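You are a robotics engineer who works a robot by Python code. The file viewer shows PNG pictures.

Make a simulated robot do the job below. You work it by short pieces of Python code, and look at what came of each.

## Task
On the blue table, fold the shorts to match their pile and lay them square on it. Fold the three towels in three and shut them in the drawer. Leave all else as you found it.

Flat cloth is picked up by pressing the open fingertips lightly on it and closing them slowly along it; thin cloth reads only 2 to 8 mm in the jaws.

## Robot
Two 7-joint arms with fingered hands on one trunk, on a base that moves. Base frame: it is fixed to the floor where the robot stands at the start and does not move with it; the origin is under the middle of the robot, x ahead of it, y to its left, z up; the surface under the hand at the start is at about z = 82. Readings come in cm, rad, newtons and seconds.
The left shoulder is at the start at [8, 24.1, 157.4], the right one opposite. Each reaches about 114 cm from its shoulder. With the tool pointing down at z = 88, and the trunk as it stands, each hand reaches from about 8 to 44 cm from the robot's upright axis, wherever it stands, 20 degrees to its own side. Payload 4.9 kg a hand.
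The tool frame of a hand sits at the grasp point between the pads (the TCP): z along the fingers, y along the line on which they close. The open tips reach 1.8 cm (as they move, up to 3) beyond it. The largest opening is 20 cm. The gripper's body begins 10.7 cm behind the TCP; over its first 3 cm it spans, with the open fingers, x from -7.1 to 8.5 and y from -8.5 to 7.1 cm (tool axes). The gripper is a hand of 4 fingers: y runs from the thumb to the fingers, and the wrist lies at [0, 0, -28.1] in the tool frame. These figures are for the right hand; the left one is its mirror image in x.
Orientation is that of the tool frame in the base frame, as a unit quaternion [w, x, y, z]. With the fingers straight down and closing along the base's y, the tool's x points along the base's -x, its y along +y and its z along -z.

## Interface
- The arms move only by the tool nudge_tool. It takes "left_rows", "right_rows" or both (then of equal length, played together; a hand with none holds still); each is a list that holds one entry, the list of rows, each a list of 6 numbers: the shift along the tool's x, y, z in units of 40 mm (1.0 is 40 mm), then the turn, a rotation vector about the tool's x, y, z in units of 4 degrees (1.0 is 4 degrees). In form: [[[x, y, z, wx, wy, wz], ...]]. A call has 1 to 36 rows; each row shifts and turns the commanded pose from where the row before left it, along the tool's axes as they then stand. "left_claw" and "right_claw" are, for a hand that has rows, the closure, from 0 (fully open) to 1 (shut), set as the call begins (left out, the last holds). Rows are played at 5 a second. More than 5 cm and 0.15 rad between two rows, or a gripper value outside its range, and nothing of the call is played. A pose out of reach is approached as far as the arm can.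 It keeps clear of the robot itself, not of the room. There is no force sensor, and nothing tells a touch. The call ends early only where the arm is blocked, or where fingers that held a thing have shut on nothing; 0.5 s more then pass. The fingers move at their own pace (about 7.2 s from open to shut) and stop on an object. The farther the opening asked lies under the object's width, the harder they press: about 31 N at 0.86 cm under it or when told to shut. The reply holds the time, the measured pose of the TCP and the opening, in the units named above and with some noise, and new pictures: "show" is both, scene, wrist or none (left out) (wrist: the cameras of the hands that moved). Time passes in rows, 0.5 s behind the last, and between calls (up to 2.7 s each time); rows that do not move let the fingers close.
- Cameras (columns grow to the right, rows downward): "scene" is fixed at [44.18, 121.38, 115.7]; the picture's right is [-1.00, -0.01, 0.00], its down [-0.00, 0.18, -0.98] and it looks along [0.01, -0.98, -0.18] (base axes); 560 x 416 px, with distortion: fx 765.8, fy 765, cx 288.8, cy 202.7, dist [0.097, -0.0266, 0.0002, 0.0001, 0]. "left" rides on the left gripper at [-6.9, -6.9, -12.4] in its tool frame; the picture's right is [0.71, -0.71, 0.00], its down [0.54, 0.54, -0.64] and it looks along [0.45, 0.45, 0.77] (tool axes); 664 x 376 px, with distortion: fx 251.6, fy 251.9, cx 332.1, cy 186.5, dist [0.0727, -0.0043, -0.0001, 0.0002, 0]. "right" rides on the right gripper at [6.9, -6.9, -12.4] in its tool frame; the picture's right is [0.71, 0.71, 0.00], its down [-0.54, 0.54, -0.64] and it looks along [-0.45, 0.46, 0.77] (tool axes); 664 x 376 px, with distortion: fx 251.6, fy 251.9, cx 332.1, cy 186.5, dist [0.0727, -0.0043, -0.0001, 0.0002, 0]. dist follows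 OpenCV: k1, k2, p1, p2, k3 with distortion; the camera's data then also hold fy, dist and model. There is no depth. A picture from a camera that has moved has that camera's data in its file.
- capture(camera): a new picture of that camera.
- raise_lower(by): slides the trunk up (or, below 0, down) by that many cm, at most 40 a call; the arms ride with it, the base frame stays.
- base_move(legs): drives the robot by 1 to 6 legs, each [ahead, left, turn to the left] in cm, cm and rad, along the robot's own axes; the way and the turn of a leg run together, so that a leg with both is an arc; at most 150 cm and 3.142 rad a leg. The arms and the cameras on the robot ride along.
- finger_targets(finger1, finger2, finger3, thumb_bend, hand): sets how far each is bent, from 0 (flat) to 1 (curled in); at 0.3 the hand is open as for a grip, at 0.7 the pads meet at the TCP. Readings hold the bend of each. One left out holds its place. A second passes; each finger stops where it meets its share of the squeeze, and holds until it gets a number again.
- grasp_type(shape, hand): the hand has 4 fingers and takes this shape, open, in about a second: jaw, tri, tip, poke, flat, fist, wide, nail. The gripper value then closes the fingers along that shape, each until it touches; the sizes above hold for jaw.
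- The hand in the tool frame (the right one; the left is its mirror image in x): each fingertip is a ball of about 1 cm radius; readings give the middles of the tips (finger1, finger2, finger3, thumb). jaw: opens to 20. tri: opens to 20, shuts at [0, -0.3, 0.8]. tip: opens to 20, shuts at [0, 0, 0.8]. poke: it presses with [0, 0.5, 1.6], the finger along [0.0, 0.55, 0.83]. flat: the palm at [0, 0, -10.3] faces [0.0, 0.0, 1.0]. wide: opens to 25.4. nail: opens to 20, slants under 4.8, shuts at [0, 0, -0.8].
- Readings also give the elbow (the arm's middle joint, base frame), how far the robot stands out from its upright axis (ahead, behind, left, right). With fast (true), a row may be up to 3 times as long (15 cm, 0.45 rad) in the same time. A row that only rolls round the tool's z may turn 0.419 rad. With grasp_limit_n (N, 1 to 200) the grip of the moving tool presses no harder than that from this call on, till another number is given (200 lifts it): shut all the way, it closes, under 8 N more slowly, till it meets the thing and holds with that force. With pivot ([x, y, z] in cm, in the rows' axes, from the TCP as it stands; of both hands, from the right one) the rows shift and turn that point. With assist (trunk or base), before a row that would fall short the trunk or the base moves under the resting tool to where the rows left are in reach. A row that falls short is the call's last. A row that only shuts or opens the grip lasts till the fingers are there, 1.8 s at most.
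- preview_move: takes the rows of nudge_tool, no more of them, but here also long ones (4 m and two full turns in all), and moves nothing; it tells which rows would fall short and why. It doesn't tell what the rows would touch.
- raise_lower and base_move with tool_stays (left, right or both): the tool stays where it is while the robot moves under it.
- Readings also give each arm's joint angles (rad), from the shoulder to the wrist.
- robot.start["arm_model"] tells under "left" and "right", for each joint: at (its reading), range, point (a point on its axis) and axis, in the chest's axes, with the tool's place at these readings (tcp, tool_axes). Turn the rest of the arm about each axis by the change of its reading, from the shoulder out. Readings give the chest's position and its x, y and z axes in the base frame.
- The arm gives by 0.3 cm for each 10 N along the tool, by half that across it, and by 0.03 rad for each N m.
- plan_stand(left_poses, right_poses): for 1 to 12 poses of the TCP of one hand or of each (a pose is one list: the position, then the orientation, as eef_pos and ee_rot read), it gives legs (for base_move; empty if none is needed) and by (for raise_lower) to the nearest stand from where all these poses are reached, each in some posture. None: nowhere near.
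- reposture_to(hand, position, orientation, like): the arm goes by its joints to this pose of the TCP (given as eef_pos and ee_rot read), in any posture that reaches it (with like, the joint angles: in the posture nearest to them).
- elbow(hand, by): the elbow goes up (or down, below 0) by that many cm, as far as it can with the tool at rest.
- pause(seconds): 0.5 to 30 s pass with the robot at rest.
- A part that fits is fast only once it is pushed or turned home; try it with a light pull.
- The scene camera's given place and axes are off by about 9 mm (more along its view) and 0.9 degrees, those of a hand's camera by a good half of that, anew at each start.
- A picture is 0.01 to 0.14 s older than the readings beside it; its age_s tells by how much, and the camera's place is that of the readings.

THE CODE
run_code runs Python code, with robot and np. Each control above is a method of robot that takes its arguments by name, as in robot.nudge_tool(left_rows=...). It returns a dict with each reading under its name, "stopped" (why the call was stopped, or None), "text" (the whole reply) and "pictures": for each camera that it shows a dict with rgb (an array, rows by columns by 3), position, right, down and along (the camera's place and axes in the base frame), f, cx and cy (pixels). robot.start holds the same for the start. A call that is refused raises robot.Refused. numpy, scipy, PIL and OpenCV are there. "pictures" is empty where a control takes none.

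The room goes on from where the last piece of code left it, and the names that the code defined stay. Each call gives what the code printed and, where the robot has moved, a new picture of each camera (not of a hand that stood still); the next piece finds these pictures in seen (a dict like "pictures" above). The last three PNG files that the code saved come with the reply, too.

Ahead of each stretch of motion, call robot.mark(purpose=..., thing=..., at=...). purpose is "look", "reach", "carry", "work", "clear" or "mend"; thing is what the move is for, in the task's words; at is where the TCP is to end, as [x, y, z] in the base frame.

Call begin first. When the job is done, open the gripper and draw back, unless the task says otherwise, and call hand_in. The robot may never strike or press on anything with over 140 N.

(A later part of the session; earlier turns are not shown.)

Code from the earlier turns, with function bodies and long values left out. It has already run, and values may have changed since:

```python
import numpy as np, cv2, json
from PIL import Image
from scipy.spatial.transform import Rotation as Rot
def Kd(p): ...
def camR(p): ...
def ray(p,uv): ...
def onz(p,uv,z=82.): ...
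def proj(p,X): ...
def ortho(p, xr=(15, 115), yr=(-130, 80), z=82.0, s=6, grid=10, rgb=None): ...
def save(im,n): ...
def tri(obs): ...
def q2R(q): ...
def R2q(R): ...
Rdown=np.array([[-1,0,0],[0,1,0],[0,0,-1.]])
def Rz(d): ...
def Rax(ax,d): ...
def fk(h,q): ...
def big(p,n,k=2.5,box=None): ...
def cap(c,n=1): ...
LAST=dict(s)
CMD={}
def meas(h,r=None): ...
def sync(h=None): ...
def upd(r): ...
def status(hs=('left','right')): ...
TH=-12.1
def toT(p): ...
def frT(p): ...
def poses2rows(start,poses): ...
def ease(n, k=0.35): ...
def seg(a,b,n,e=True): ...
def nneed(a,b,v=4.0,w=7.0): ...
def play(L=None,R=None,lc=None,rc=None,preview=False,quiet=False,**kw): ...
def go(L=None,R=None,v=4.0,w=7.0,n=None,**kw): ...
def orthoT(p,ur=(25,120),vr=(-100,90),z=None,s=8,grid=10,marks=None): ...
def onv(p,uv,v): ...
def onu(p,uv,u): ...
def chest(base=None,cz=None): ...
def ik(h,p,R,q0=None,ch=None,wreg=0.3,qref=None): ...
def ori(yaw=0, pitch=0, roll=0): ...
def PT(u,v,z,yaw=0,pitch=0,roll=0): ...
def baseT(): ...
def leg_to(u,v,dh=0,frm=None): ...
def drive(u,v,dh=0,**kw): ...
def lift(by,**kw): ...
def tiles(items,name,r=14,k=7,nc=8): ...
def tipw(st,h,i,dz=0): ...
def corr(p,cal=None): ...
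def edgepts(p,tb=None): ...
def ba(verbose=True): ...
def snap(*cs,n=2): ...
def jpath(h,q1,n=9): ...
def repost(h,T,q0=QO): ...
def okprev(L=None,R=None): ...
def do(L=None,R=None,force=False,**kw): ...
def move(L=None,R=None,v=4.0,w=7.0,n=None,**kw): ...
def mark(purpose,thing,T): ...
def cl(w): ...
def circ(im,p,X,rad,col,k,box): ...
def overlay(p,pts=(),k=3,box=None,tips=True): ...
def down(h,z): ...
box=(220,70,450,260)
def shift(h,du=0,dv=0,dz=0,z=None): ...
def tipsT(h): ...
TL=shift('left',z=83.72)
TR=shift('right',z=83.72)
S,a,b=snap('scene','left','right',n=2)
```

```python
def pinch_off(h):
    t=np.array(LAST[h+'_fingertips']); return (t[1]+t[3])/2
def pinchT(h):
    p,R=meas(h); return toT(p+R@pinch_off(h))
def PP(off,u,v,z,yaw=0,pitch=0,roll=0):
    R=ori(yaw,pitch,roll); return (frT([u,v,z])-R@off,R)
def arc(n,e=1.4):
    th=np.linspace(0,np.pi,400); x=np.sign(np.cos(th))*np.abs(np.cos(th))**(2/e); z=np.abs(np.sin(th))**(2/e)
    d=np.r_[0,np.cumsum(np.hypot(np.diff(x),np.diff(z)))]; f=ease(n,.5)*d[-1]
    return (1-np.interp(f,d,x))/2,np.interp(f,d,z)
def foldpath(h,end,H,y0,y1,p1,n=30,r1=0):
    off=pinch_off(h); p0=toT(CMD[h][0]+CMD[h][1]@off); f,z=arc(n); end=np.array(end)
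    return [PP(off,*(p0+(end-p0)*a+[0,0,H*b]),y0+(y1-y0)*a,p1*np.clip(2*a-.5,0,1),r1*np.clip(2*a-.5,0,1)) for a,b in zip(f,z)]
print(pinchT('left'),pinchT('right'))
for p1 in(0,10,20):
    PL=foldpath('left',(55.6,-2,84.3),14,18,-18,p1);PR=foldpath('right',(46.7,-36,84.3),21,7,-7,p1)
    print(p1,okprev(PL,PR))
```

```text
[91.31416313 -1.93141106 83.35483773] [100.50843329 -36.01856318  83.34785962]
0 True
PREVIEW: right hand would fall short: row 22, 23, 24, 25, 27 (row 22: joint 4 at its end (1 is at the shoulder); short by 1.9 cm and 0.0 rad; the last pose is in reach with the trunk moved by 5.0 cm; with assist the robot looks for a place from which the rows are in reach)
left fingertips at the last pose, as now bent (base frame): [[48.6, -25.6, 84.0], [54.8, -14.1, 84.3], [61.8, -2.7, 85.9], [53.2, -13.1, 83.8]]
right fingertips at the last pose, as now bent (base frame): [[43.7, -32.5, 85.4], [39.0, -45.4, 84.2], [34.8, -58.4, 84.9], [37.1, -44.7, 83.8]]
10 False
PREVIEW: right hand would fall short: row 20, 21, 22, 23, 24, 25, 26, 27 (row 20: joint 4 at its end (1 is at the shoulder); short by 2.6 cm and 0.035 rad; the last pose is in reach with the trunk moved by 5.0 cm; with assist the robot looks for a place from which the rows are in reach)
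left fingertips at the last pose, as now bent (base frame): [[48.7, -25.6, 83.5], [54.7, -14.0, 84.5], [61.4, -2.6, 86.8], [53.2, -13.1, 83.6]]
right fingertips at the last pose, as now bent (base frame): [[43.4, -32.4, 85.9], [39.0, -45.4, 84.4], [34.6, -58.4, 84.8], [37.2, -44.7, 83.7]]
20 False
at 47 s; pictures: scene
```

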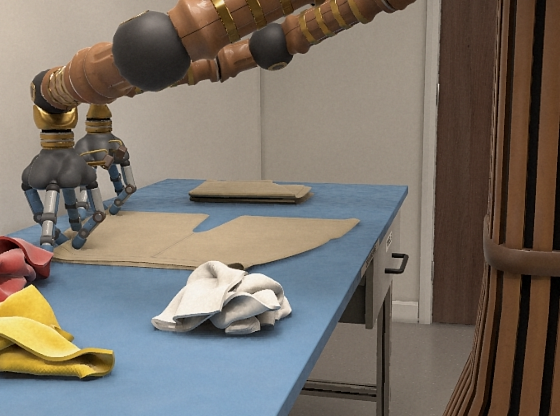

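```python
PL=foldpath('left',(55.6,-2,84.3),14,18,-18,0);PR=foldpath('right',(46.7,-36,84.3),21,7,-7,0)
mark('work','shorts',PR[-1])
r=play(PL[:18],PR[:18])
print(tipsT('left'),tipsT('right'),LAST['left_fingertips'],LAST['right_fingertips'])
S,a,b=snap('scene','left','right',n=2)
big(S,'a.png',4,(20,60,400,320))
```

```text
left pos [ 67.37 -16.59  96.19] T [69.35 -2.1  96.19] err [-0.08  0.02 -0.18] rot err deg 0.4 w 1.82 q [0.815, 1.171, -1.672, 2.15, 1.175, -1.707, 1.229] elbow [61.8, 24.5, 120.5]
right pos [ 57.53 -49.24 102.22] T [ 66.57 -36.09 102.22] err [-0.12 -0.03 -0.17] rot err deg 0.5 w 1.7 q [1.049, 1.319, -1.646, 2.306, 1.321, -1.681, 1.285] elbow [32.5, -82.4, 126.8]
t 51.4 stopped None base [12.72, -17.31, -0.211] chest [13.25, -17.39, 138.24]
[[68.79, -2.05, 95.88], [66.94, -1.81, 95.72]] [[66.18, -36.08, 101.86], [64.17, -36.05, 101.68]] [[-11.57, 0.01, 0.66], [-0.01, -0.56, 0.31], [11.54, -0.03, 0.59], [0.04, -2.43, 0.46]] [[12.68, -0.03, 0.25], [-0.01, -0.4, 0.36], [-12.34, 0.02, 0.37], [-0.05, -2.41, 0.52]]
at 52 s; pictures: scene, right, left, a.png
```

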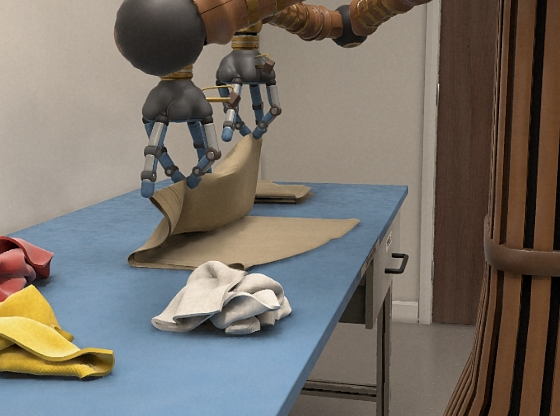

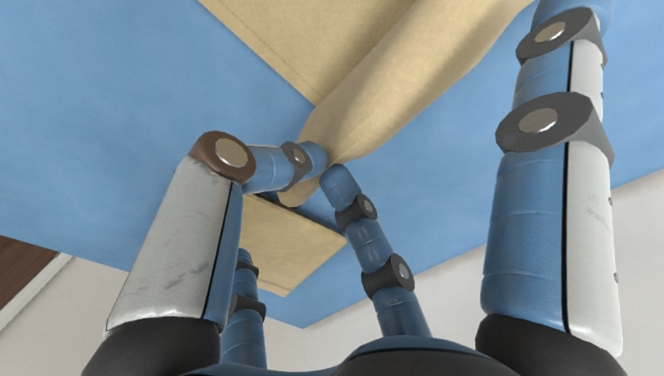

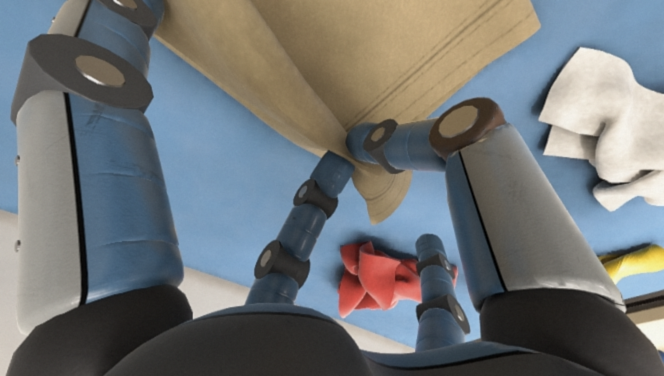

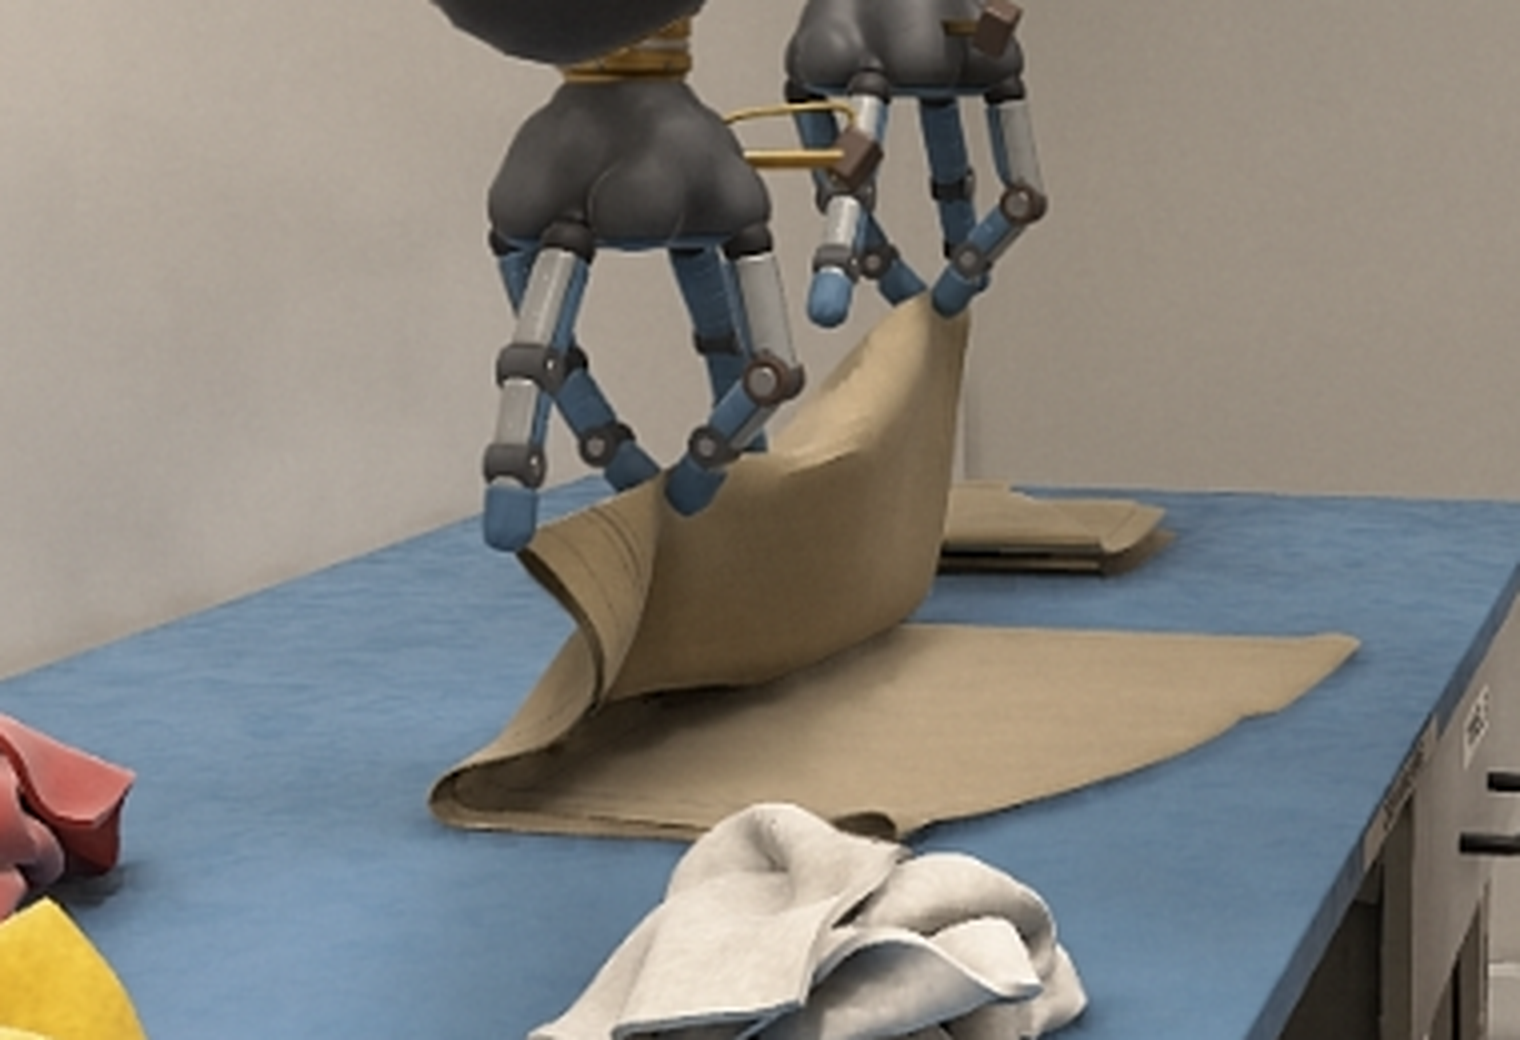

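```python
r=play(PL[18:],PR[18:])
print(tipsT('left'),tipsT('right'),LAST['left_fingertips'],LAST['right_fingertips'])
S,a,b=snap('scene','left','right',n=2)
big(S,'a.png',5,(100,100,420,320))
save(np.hstack([orthoT(a,(35,80),(-20,20),z=82.6,s=20,grid=5),orthoT(b,(35,80),(-55,-15),z=82.6,s=20,grid=5)]),'b.png')
```

```text
left pos [ 55.22 -14.33  84.51] T [57.   -2.44 84.51] err [-0.01  0.04 -0.17] rot err deg 0.3 w 1.79 q [0.932, 1.066, -2.063, 2.288, 0.876, -1.581, 1.171] elbow [56.9, 27.0, 115.1]
right pos [ 39.38 -45.48  84.46] T [ 48.04 -36.21  84.46] err [-0.02 -0.06 -0.23] rot err deg 0.4 w 1.7 q [1.319, 1.148, -2.327, 2.505, 0.717, -1.527, 1.494] elbow [20.0, -81.9, 117.5]
t 54.8 stopped None base [12.73, -17.31, -0.211] chest [13.14, -17.35, 138.43]
[[56.46, -2.27, 84.2], [54.7, -1.65, 84.05]] [[47.64, -36.18, 84.1], [45.64, -35.98, 83.93]] [[-11.57, 0.01, 0.66], [-0.01, -0.56, 0.31], [11.54, -0.03, 0.59], [0.04, -2.43, 0.46]] [[12.68, -0.03, 0.25], [-0.01, -0.4, 0.36], [-12.34, 0.02, 0.37], [-0.05, -2.41, 0.52]]
at 55 s; pictures: scene, right, left, a.png, b.png
```

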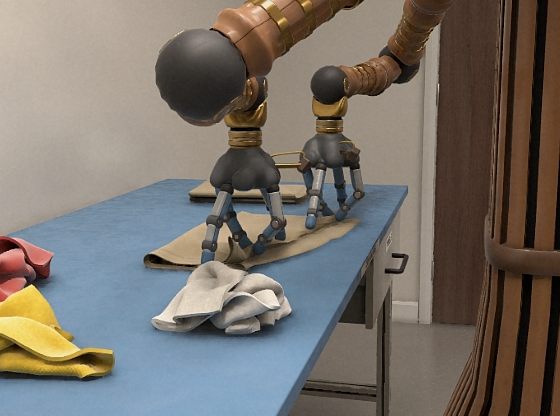

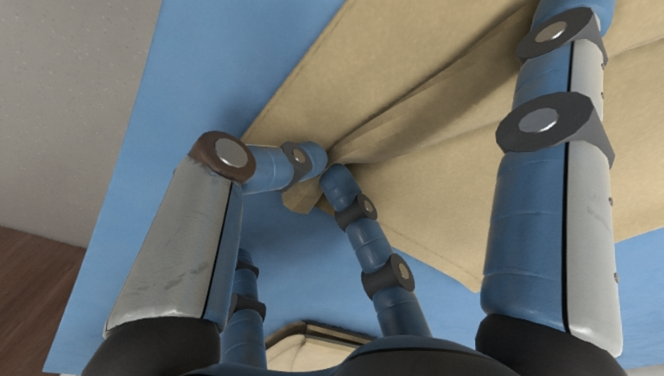

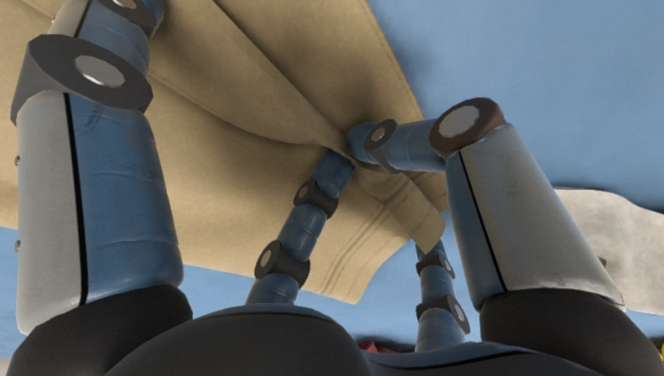

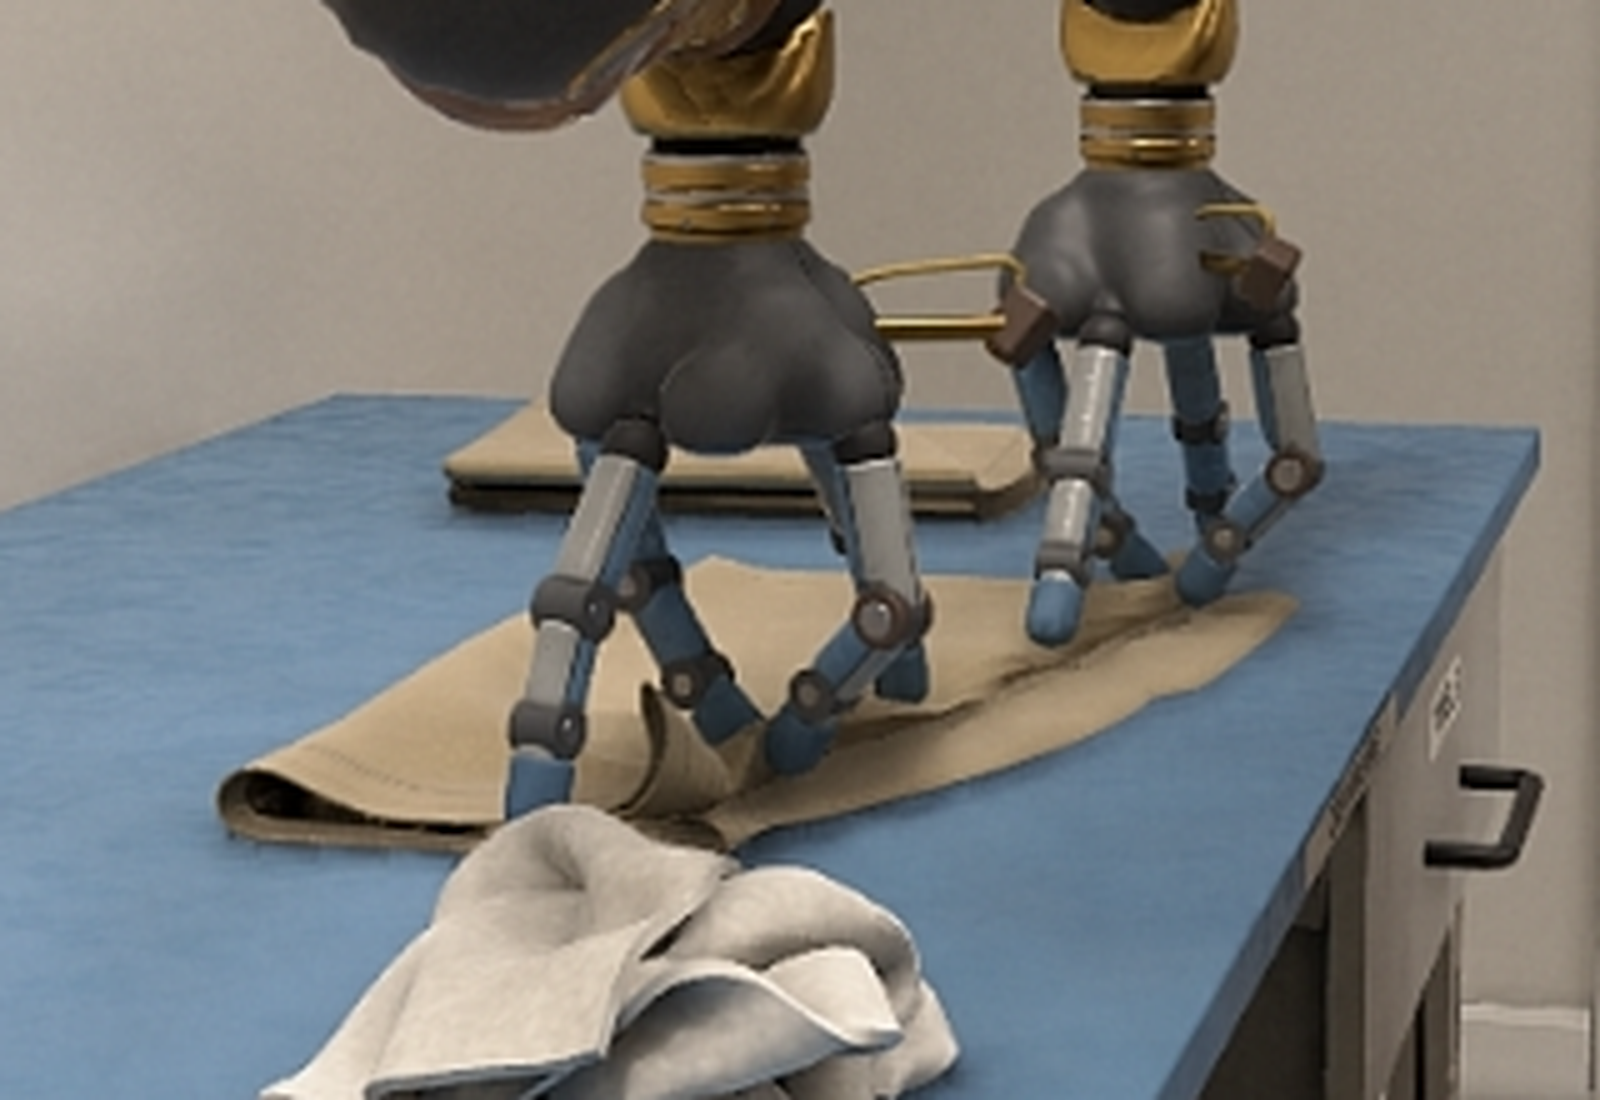

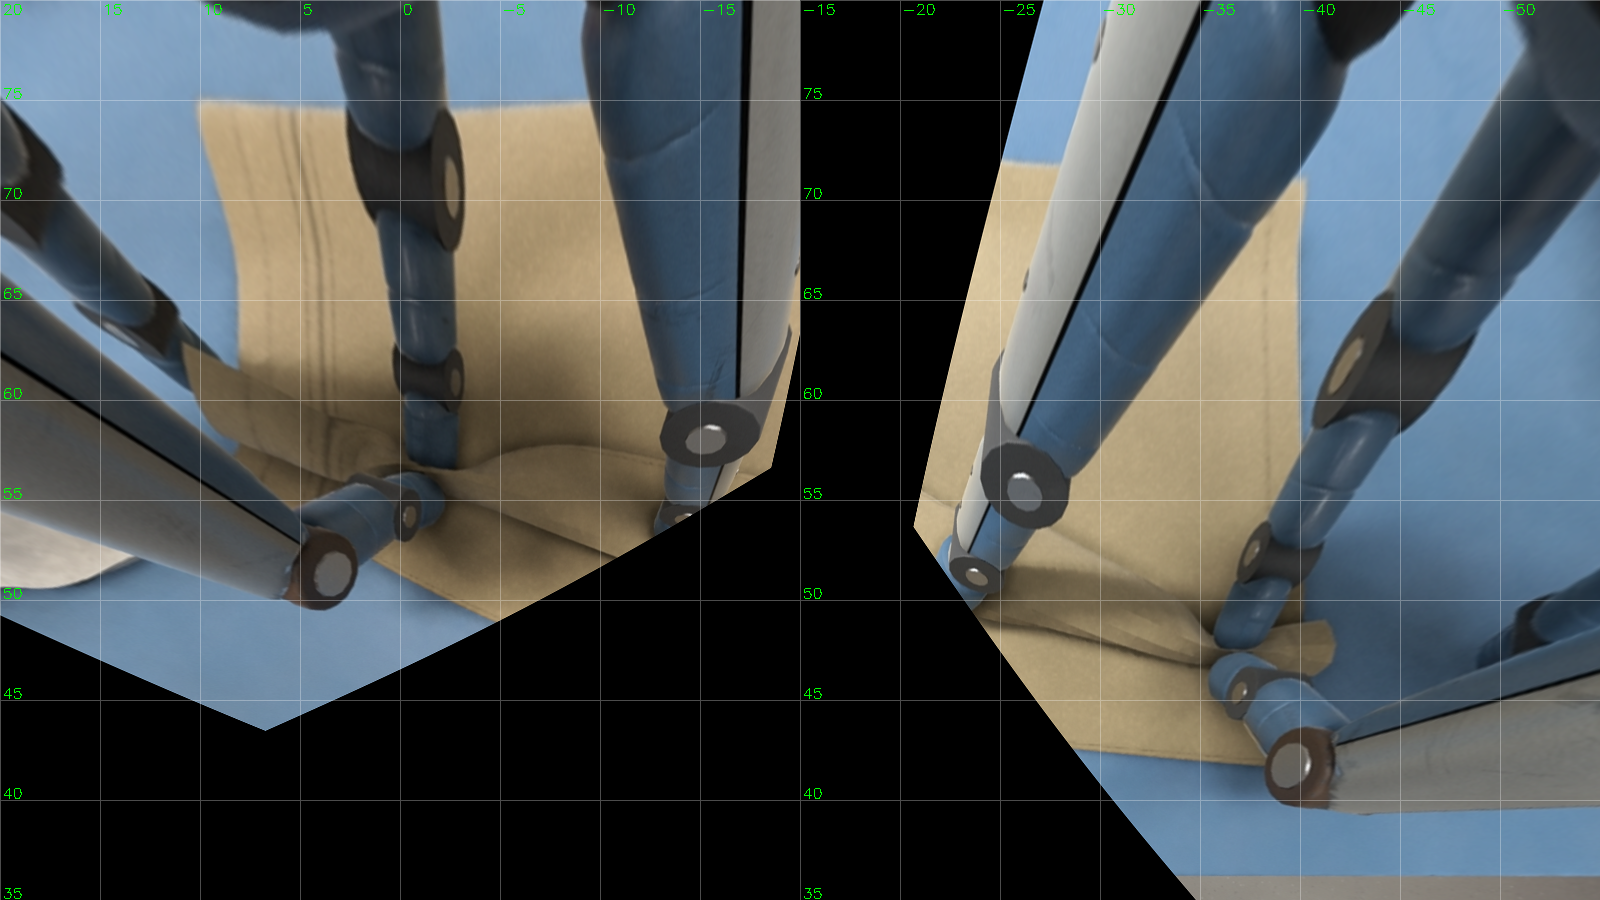

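```python
TL=shift('left',du=-1.2,dz=.6);TR=shift('right',du=-1.2,dz=.6)
mark('clear','shorts',TR)
r=move(TL,TR,n=12,lc=cl(7),rc=cl(7))
print(tipsT('left'),tipsT('right'),LAST['left_fingertips'],LAST['right_fingertips'])
S,a,b=snap('scene','left','right',n=2)
big(S,'a.png',5,(100,100,420,320))
save(np.hstack([orthoT(a,(35,80),(-20,20),z=82.6,s=20,grid=5),orthoT(b,(35,80),(-55,-15),z=82.6,s=20,grid=5)]),'b.png')
```

```text
left pos [ 54.19 -14.02  85.09] T [55.92 -2.35 85.09] err [ 0.13  0.1  -0.19] rot err deg 0.4 w 6.97 q [0.939, 1.066, -2.072, 2.32, 0.871, -1.597, 1.19] elbow [56.7, 27.3, 115.1]
right pos [ 38.24 -45.24  85.05] T [ 46.87 -36.22  85.05] err [ 0.01 -0.07 -0.24] rot err deg 0.4 w 6.99 q [1.33, 1.152, -2.344, 2.534, 0.705, -1.541, 1.51] elbow [19.5, -82.0, 117.6]
t 58.7 stopped None base [12.72, -17.31, -0.211] chest [13.14, -17.35, 138.42]
[[60.19, -3.76, 84.15], [51.68, -0.9, 84.27]] [[51.33, -36.73, 84.26], [42.51, -35.7, 84.26]] [[-14.6, 0.06, -1.29], [-0.02, 4.49, 0.94], [14.63, 0.0, -1.42], [0.05, -4.48, 0.82]] [[14.56, 0.01, -1.24], [0.02, 4.48, 0.82], [-13.93, 0.0, -0.72], [-0.01, -4.4, 0.77]]
at 59 s; pictures: scene, right, left, a.png, b.png
```

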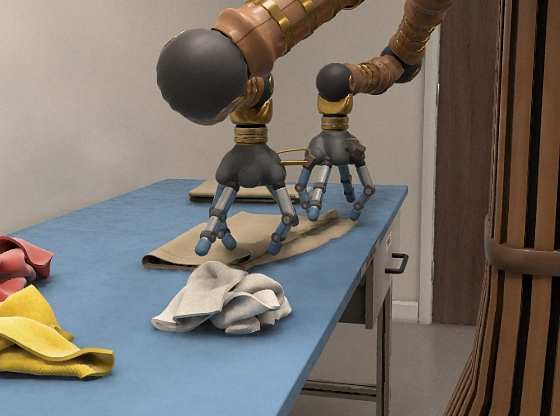

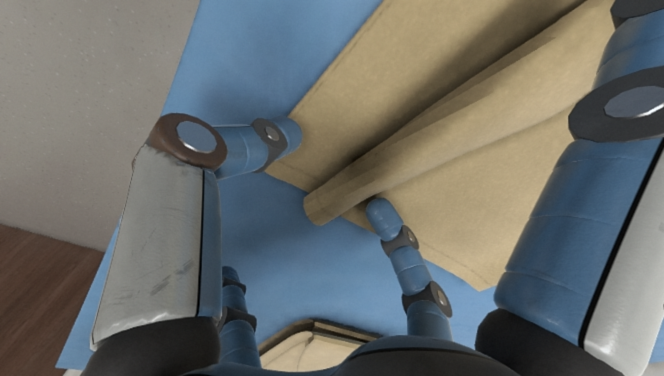

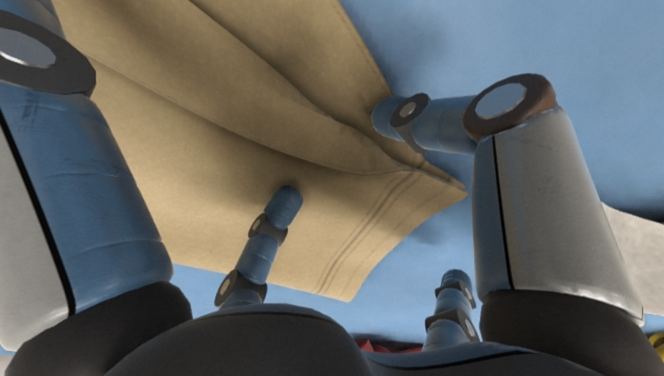

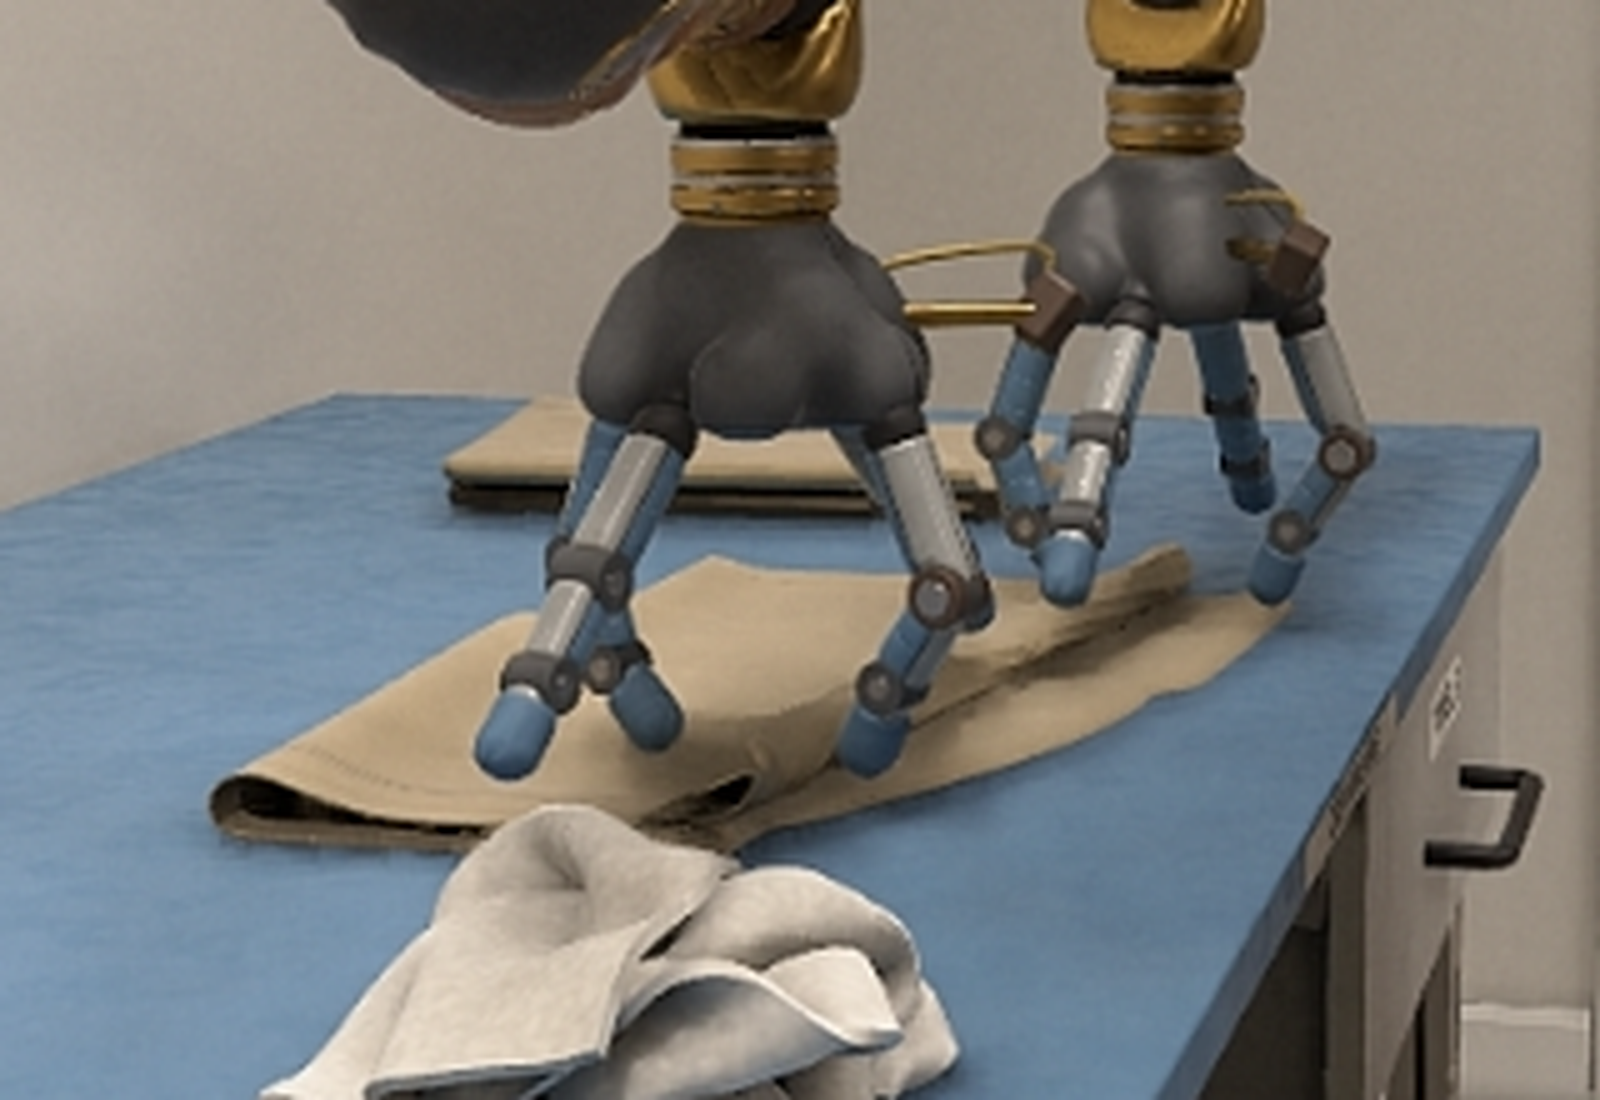

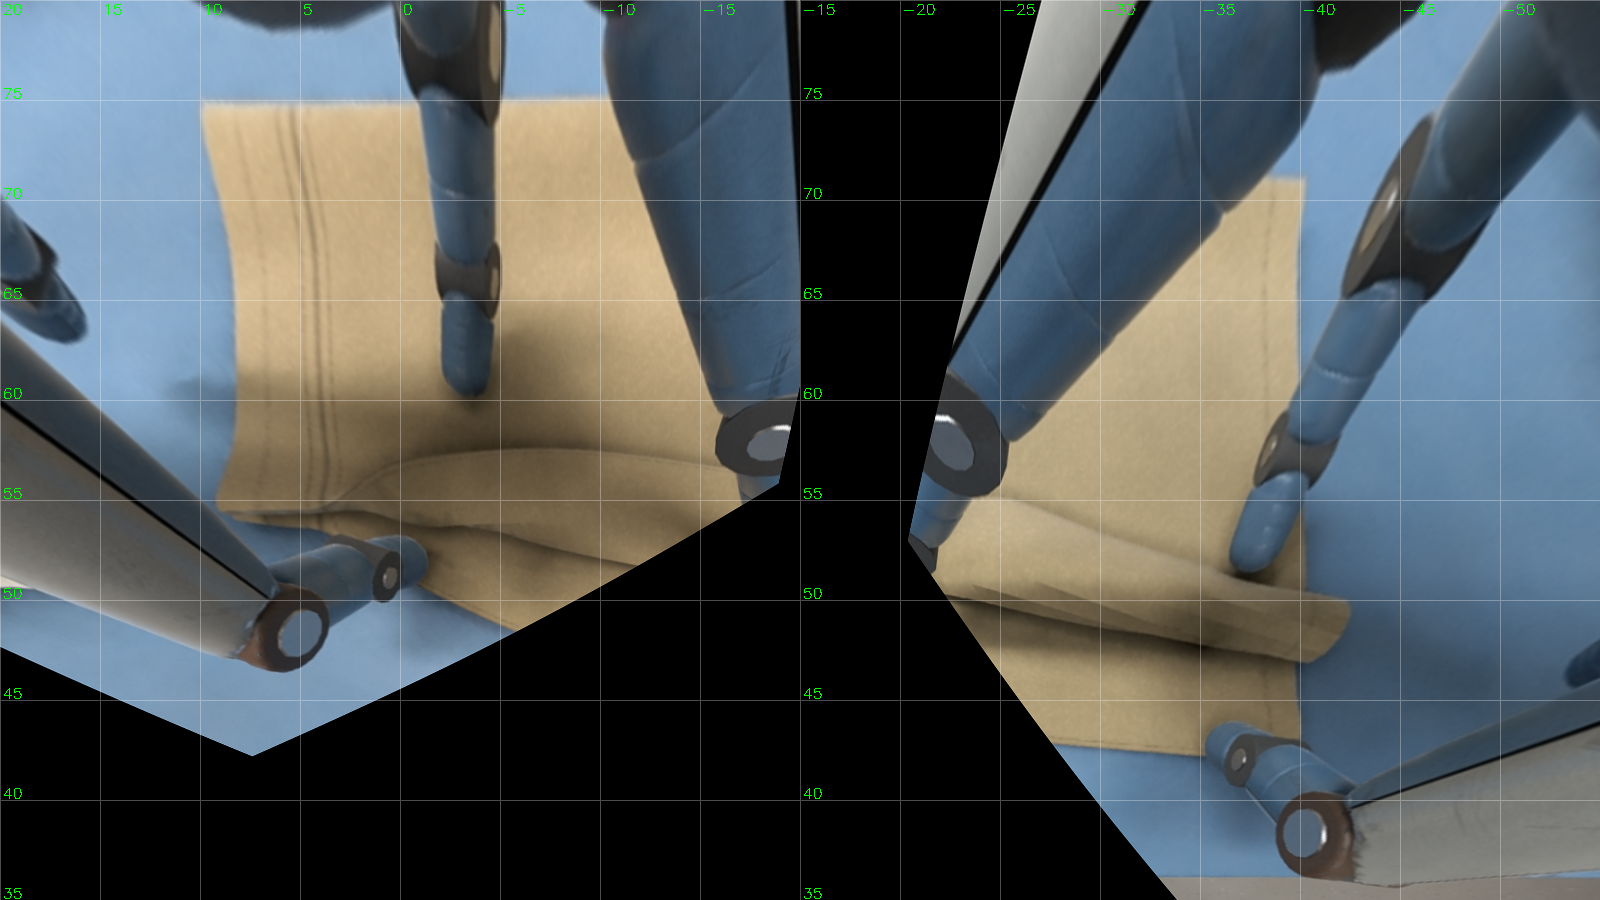

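```python
mark('mend','shorts',PT(44,-31,88))
drive(7,-20,tool_stays='both')
from scipy.interpolate import PchipInterpolator, CubicSpline
def spline(wp,ts):
    # wp: rows of (u,v,z,yaw,pitch,roll); ts: row index of each
    f=PchipInterpolator(ts,np.array(wp,float),axis=0); return f(np.arange(1,ts[-1]+1))
def curT(h,off=np.zeros(3)): return toT(CMD[h][0]+CMD[h][1]@off)
def ypr(R):
    M=Rz(TH).T@R@Rdown.T@Rz(90); a=Rot.from_matrix(M).as_euler('XYZ',degrees=True); return np.array([a[2],-a[1],a[0]])
def wpath(h,wp,ts,off=np.zeros(3)):
    w0=np.r_[curT(h,off),ypr(CMD[h][1])]; wp=[list(w)+[0]*(6-len(w)) for w in wp]
    w0[3]+=360*np.round((wp[0][3]-w0[3])/360)
    return [PP(off,*w) for w in spline([w0]+wp,[0]+list(ts))]
oL=np.array(LAST['left_fingertips'][1]);oR=np.array(LAST['right_fingertips'][1])
print(ypr(CMD['left'][1]),ypr(CMD['right'][1]))
ts=[5,10,14,18]
PL=wpath('left',[(59.5,-8.5,84.15,-8),(55,-9,84.1,-8),(52.3,-9.5,86.3,-8),(48,-10,87.5,-8)],ts,oL)
PR=wpath('right',[(54.8,-31.5,84.2,4),(50.2,-30.5,84.1,4),(47.5,-30,86.3,4),(43.2,-30,87.5,4)],ts,oR)
r=do(PL,PR)
S,a,b=snap('scene','left','right',n=2)
big(S,'a.png',5,(100,100,420,320))
save(np.hstack([orthoT(a,(35,80),(-20,20),z=82.6,s=20,grid=5),orthoT(b,(35,80),(-55,-15),z=82.6,s=20,grid=5)]),'b.png')
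```

```text
left pos [ 54.3  -13.96  85.06] T [56.02 -2.27 85.06] err [0. 0. 0.] rot err deg 0.0 w 6.97 q [0.995, 1.15, -1.977, 2.157, 0.991, -1.501, 0.96] elbow [46.9, 26.5, 118.6]
right pos [ 38.31 -45.19  85.08] T [ 46.93 -36.16  85.08] err [0. 0. 0.] rot err deg 0.0 w 6.99 q [1.107, 1.042, -2.093, 2.349, 0.838, -1.62, 1.487] elbow [18.2, -81.6, 114.0]
t 61.6 stopped None base [2.46, -21.06, -0.211] chest [3.27, -20.96, 138.38]
baseT [  6.82 -20.08   0.01]
[-18.15416275   0.09376663   0.23850355] [-6.8650293   0.33114959 -0.14707465]
left pos [ 40.63 -18.32  88.43] T [43.57 -9.4  88.43] err [ 0.   -0.04 -0.01] rot err deg 0.3 w 6.97 q [0.93, 1.023, -2.042, 2.424, 0.871, -1.712, 1.442] elbow [46.2, 22.6, 113.5]
right pos [ 31.47 -37.77  88.36] T [ 38.69 -30.33  88.36] err [-0.04  0.01  0.04] rot err deg 0.3 w 6.99 q [0.96, 0.99, -2.14, 2.512, 0.791, -1.749, 1.583] elbow [22.7, -78.1, 112.0]
t 65.7 stopped None base [2.46, -21.07, -0.211] chest [3.18, -20.97, 138.42]
at 66 s; pictures: scene, right, left, a.png, b.png
```

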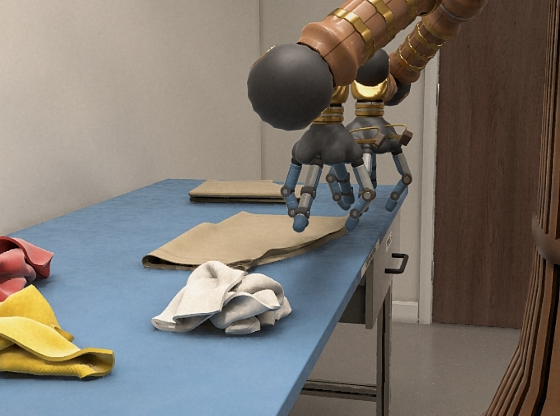

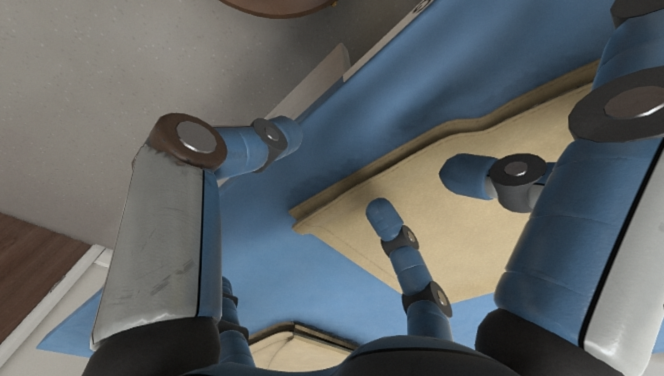

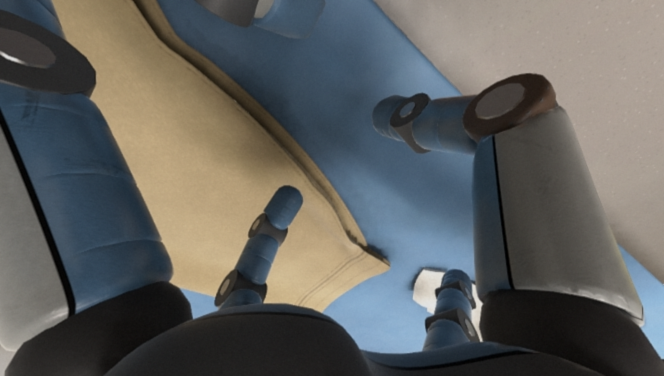

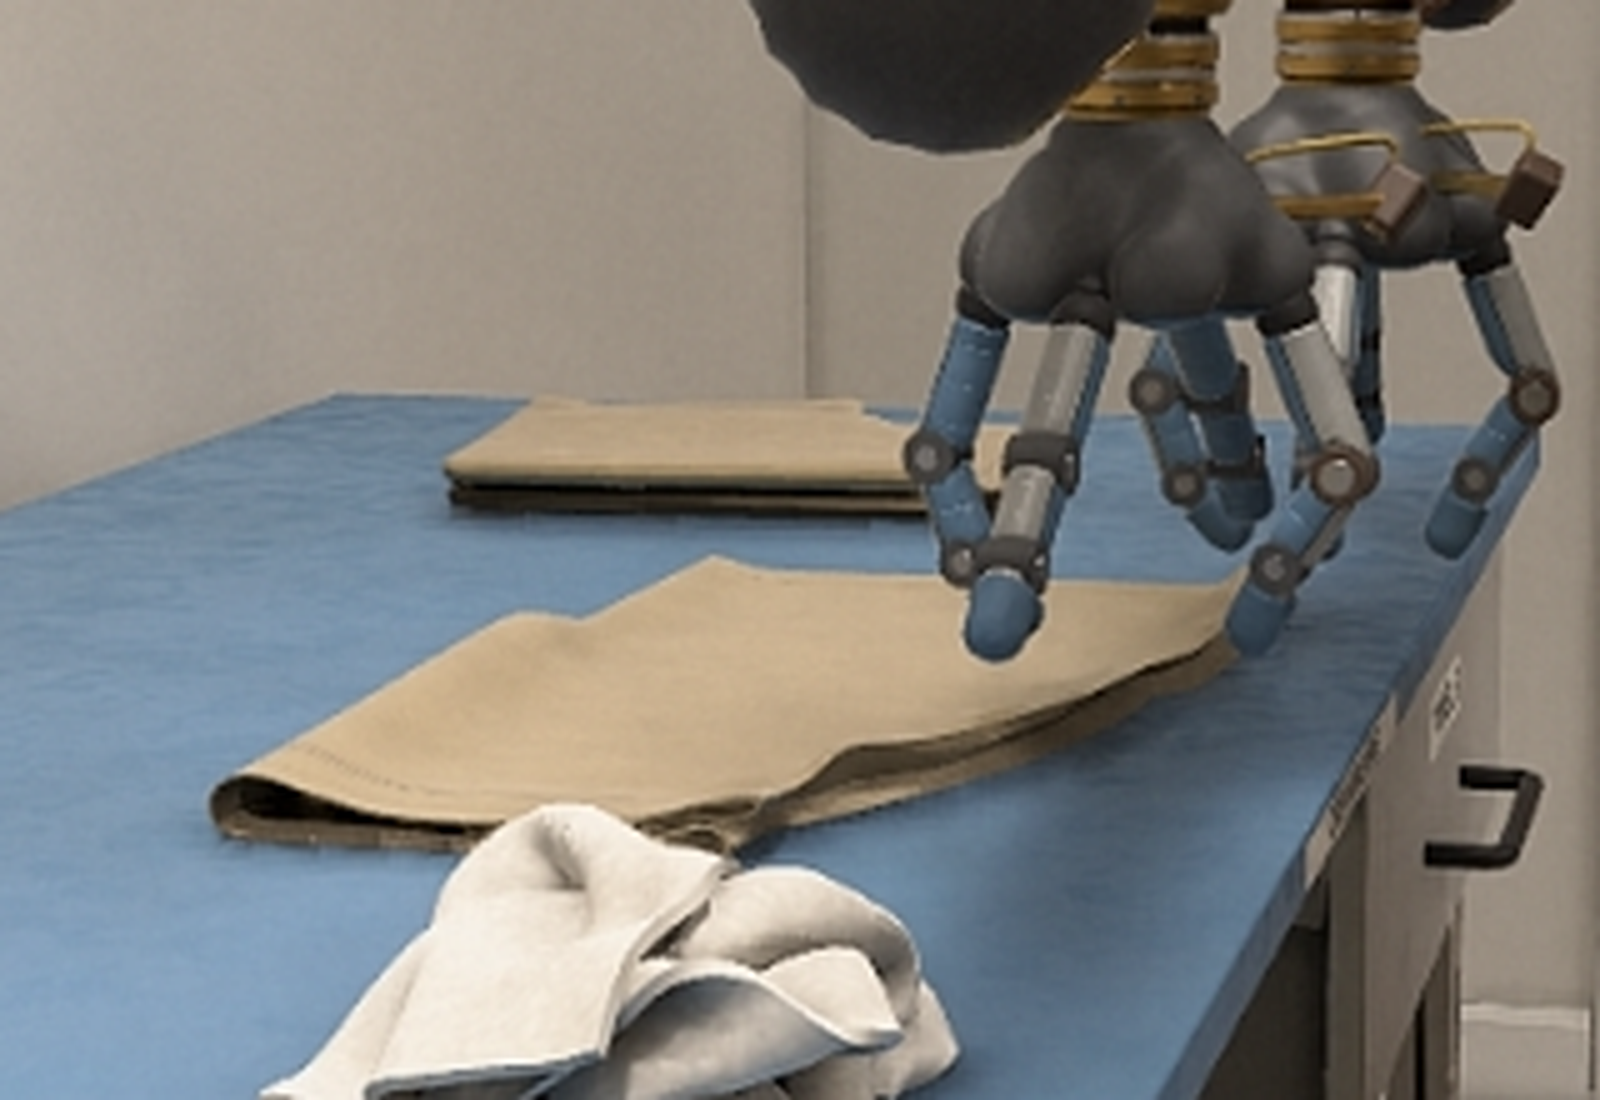

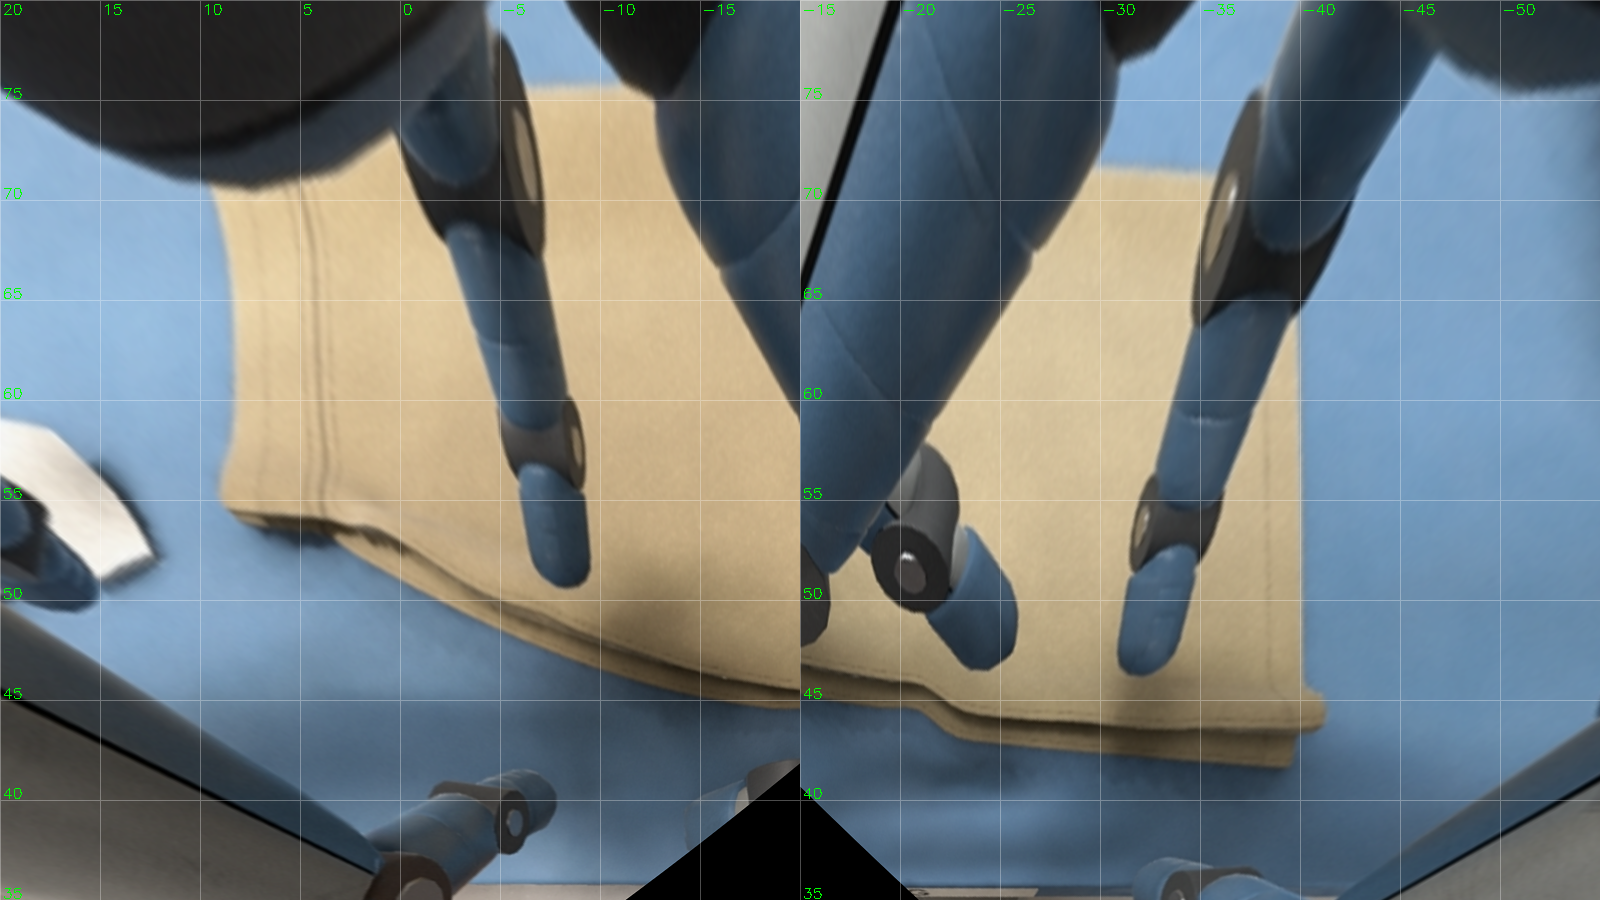

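```python
ts=[5,12,18]
PL=wpath('left',[(49,-3,92,-12),(61,4,92,-70,0,-2),(63.3,5.4,88.5,-90,0,-4)],ts)
PR=wpath('right',[(40,-39,93,8),(47,-56,100,62),(50,-62,102,90)],ts)
mark('reach','shorts',PL[-1])
r=do(PL,PR,lc=cl(5),rc=cl(8))
S,a,b=snap('scene','left','right',n=2)
save(np.hstack([orthoT(a,(35,80),(-25,15),z=82.6,s=20,grid=5,marks=[toT(x) for x in down('left',82)]),orthoT(b,(35,80),(-45,-5),z=82.6,s=20,grid=5)]),'b.png')
```

```text
PREVIEW: right hand would fall short: row 3, 4, 5, 6, 7, 8, 9, 10 (row 3: joint 4 at its end (1 is at the shoulder); short by 1.1 cm and 0.0 rad; another posture of the arm reaches the last pose; with assist the robot looks for a place from which the rows are in reach)
left fingertips at the last pose, as now bent (base frame): [[48.7, -4.9, 89.8], [62.1, -12.5, 87.9], [77.3, -11.0, 89.8], [63.9, -3.7, 87.4]]
right fingertips at the last pose, as now bent (base frame): [[21.7, -68.0, 103.3], [36.8, -66.7, 101.2], [50.1, -74.2, 103.3], [34.9, -75.4, 101.2]]
at 66 s; pictures: scene, b.png
```

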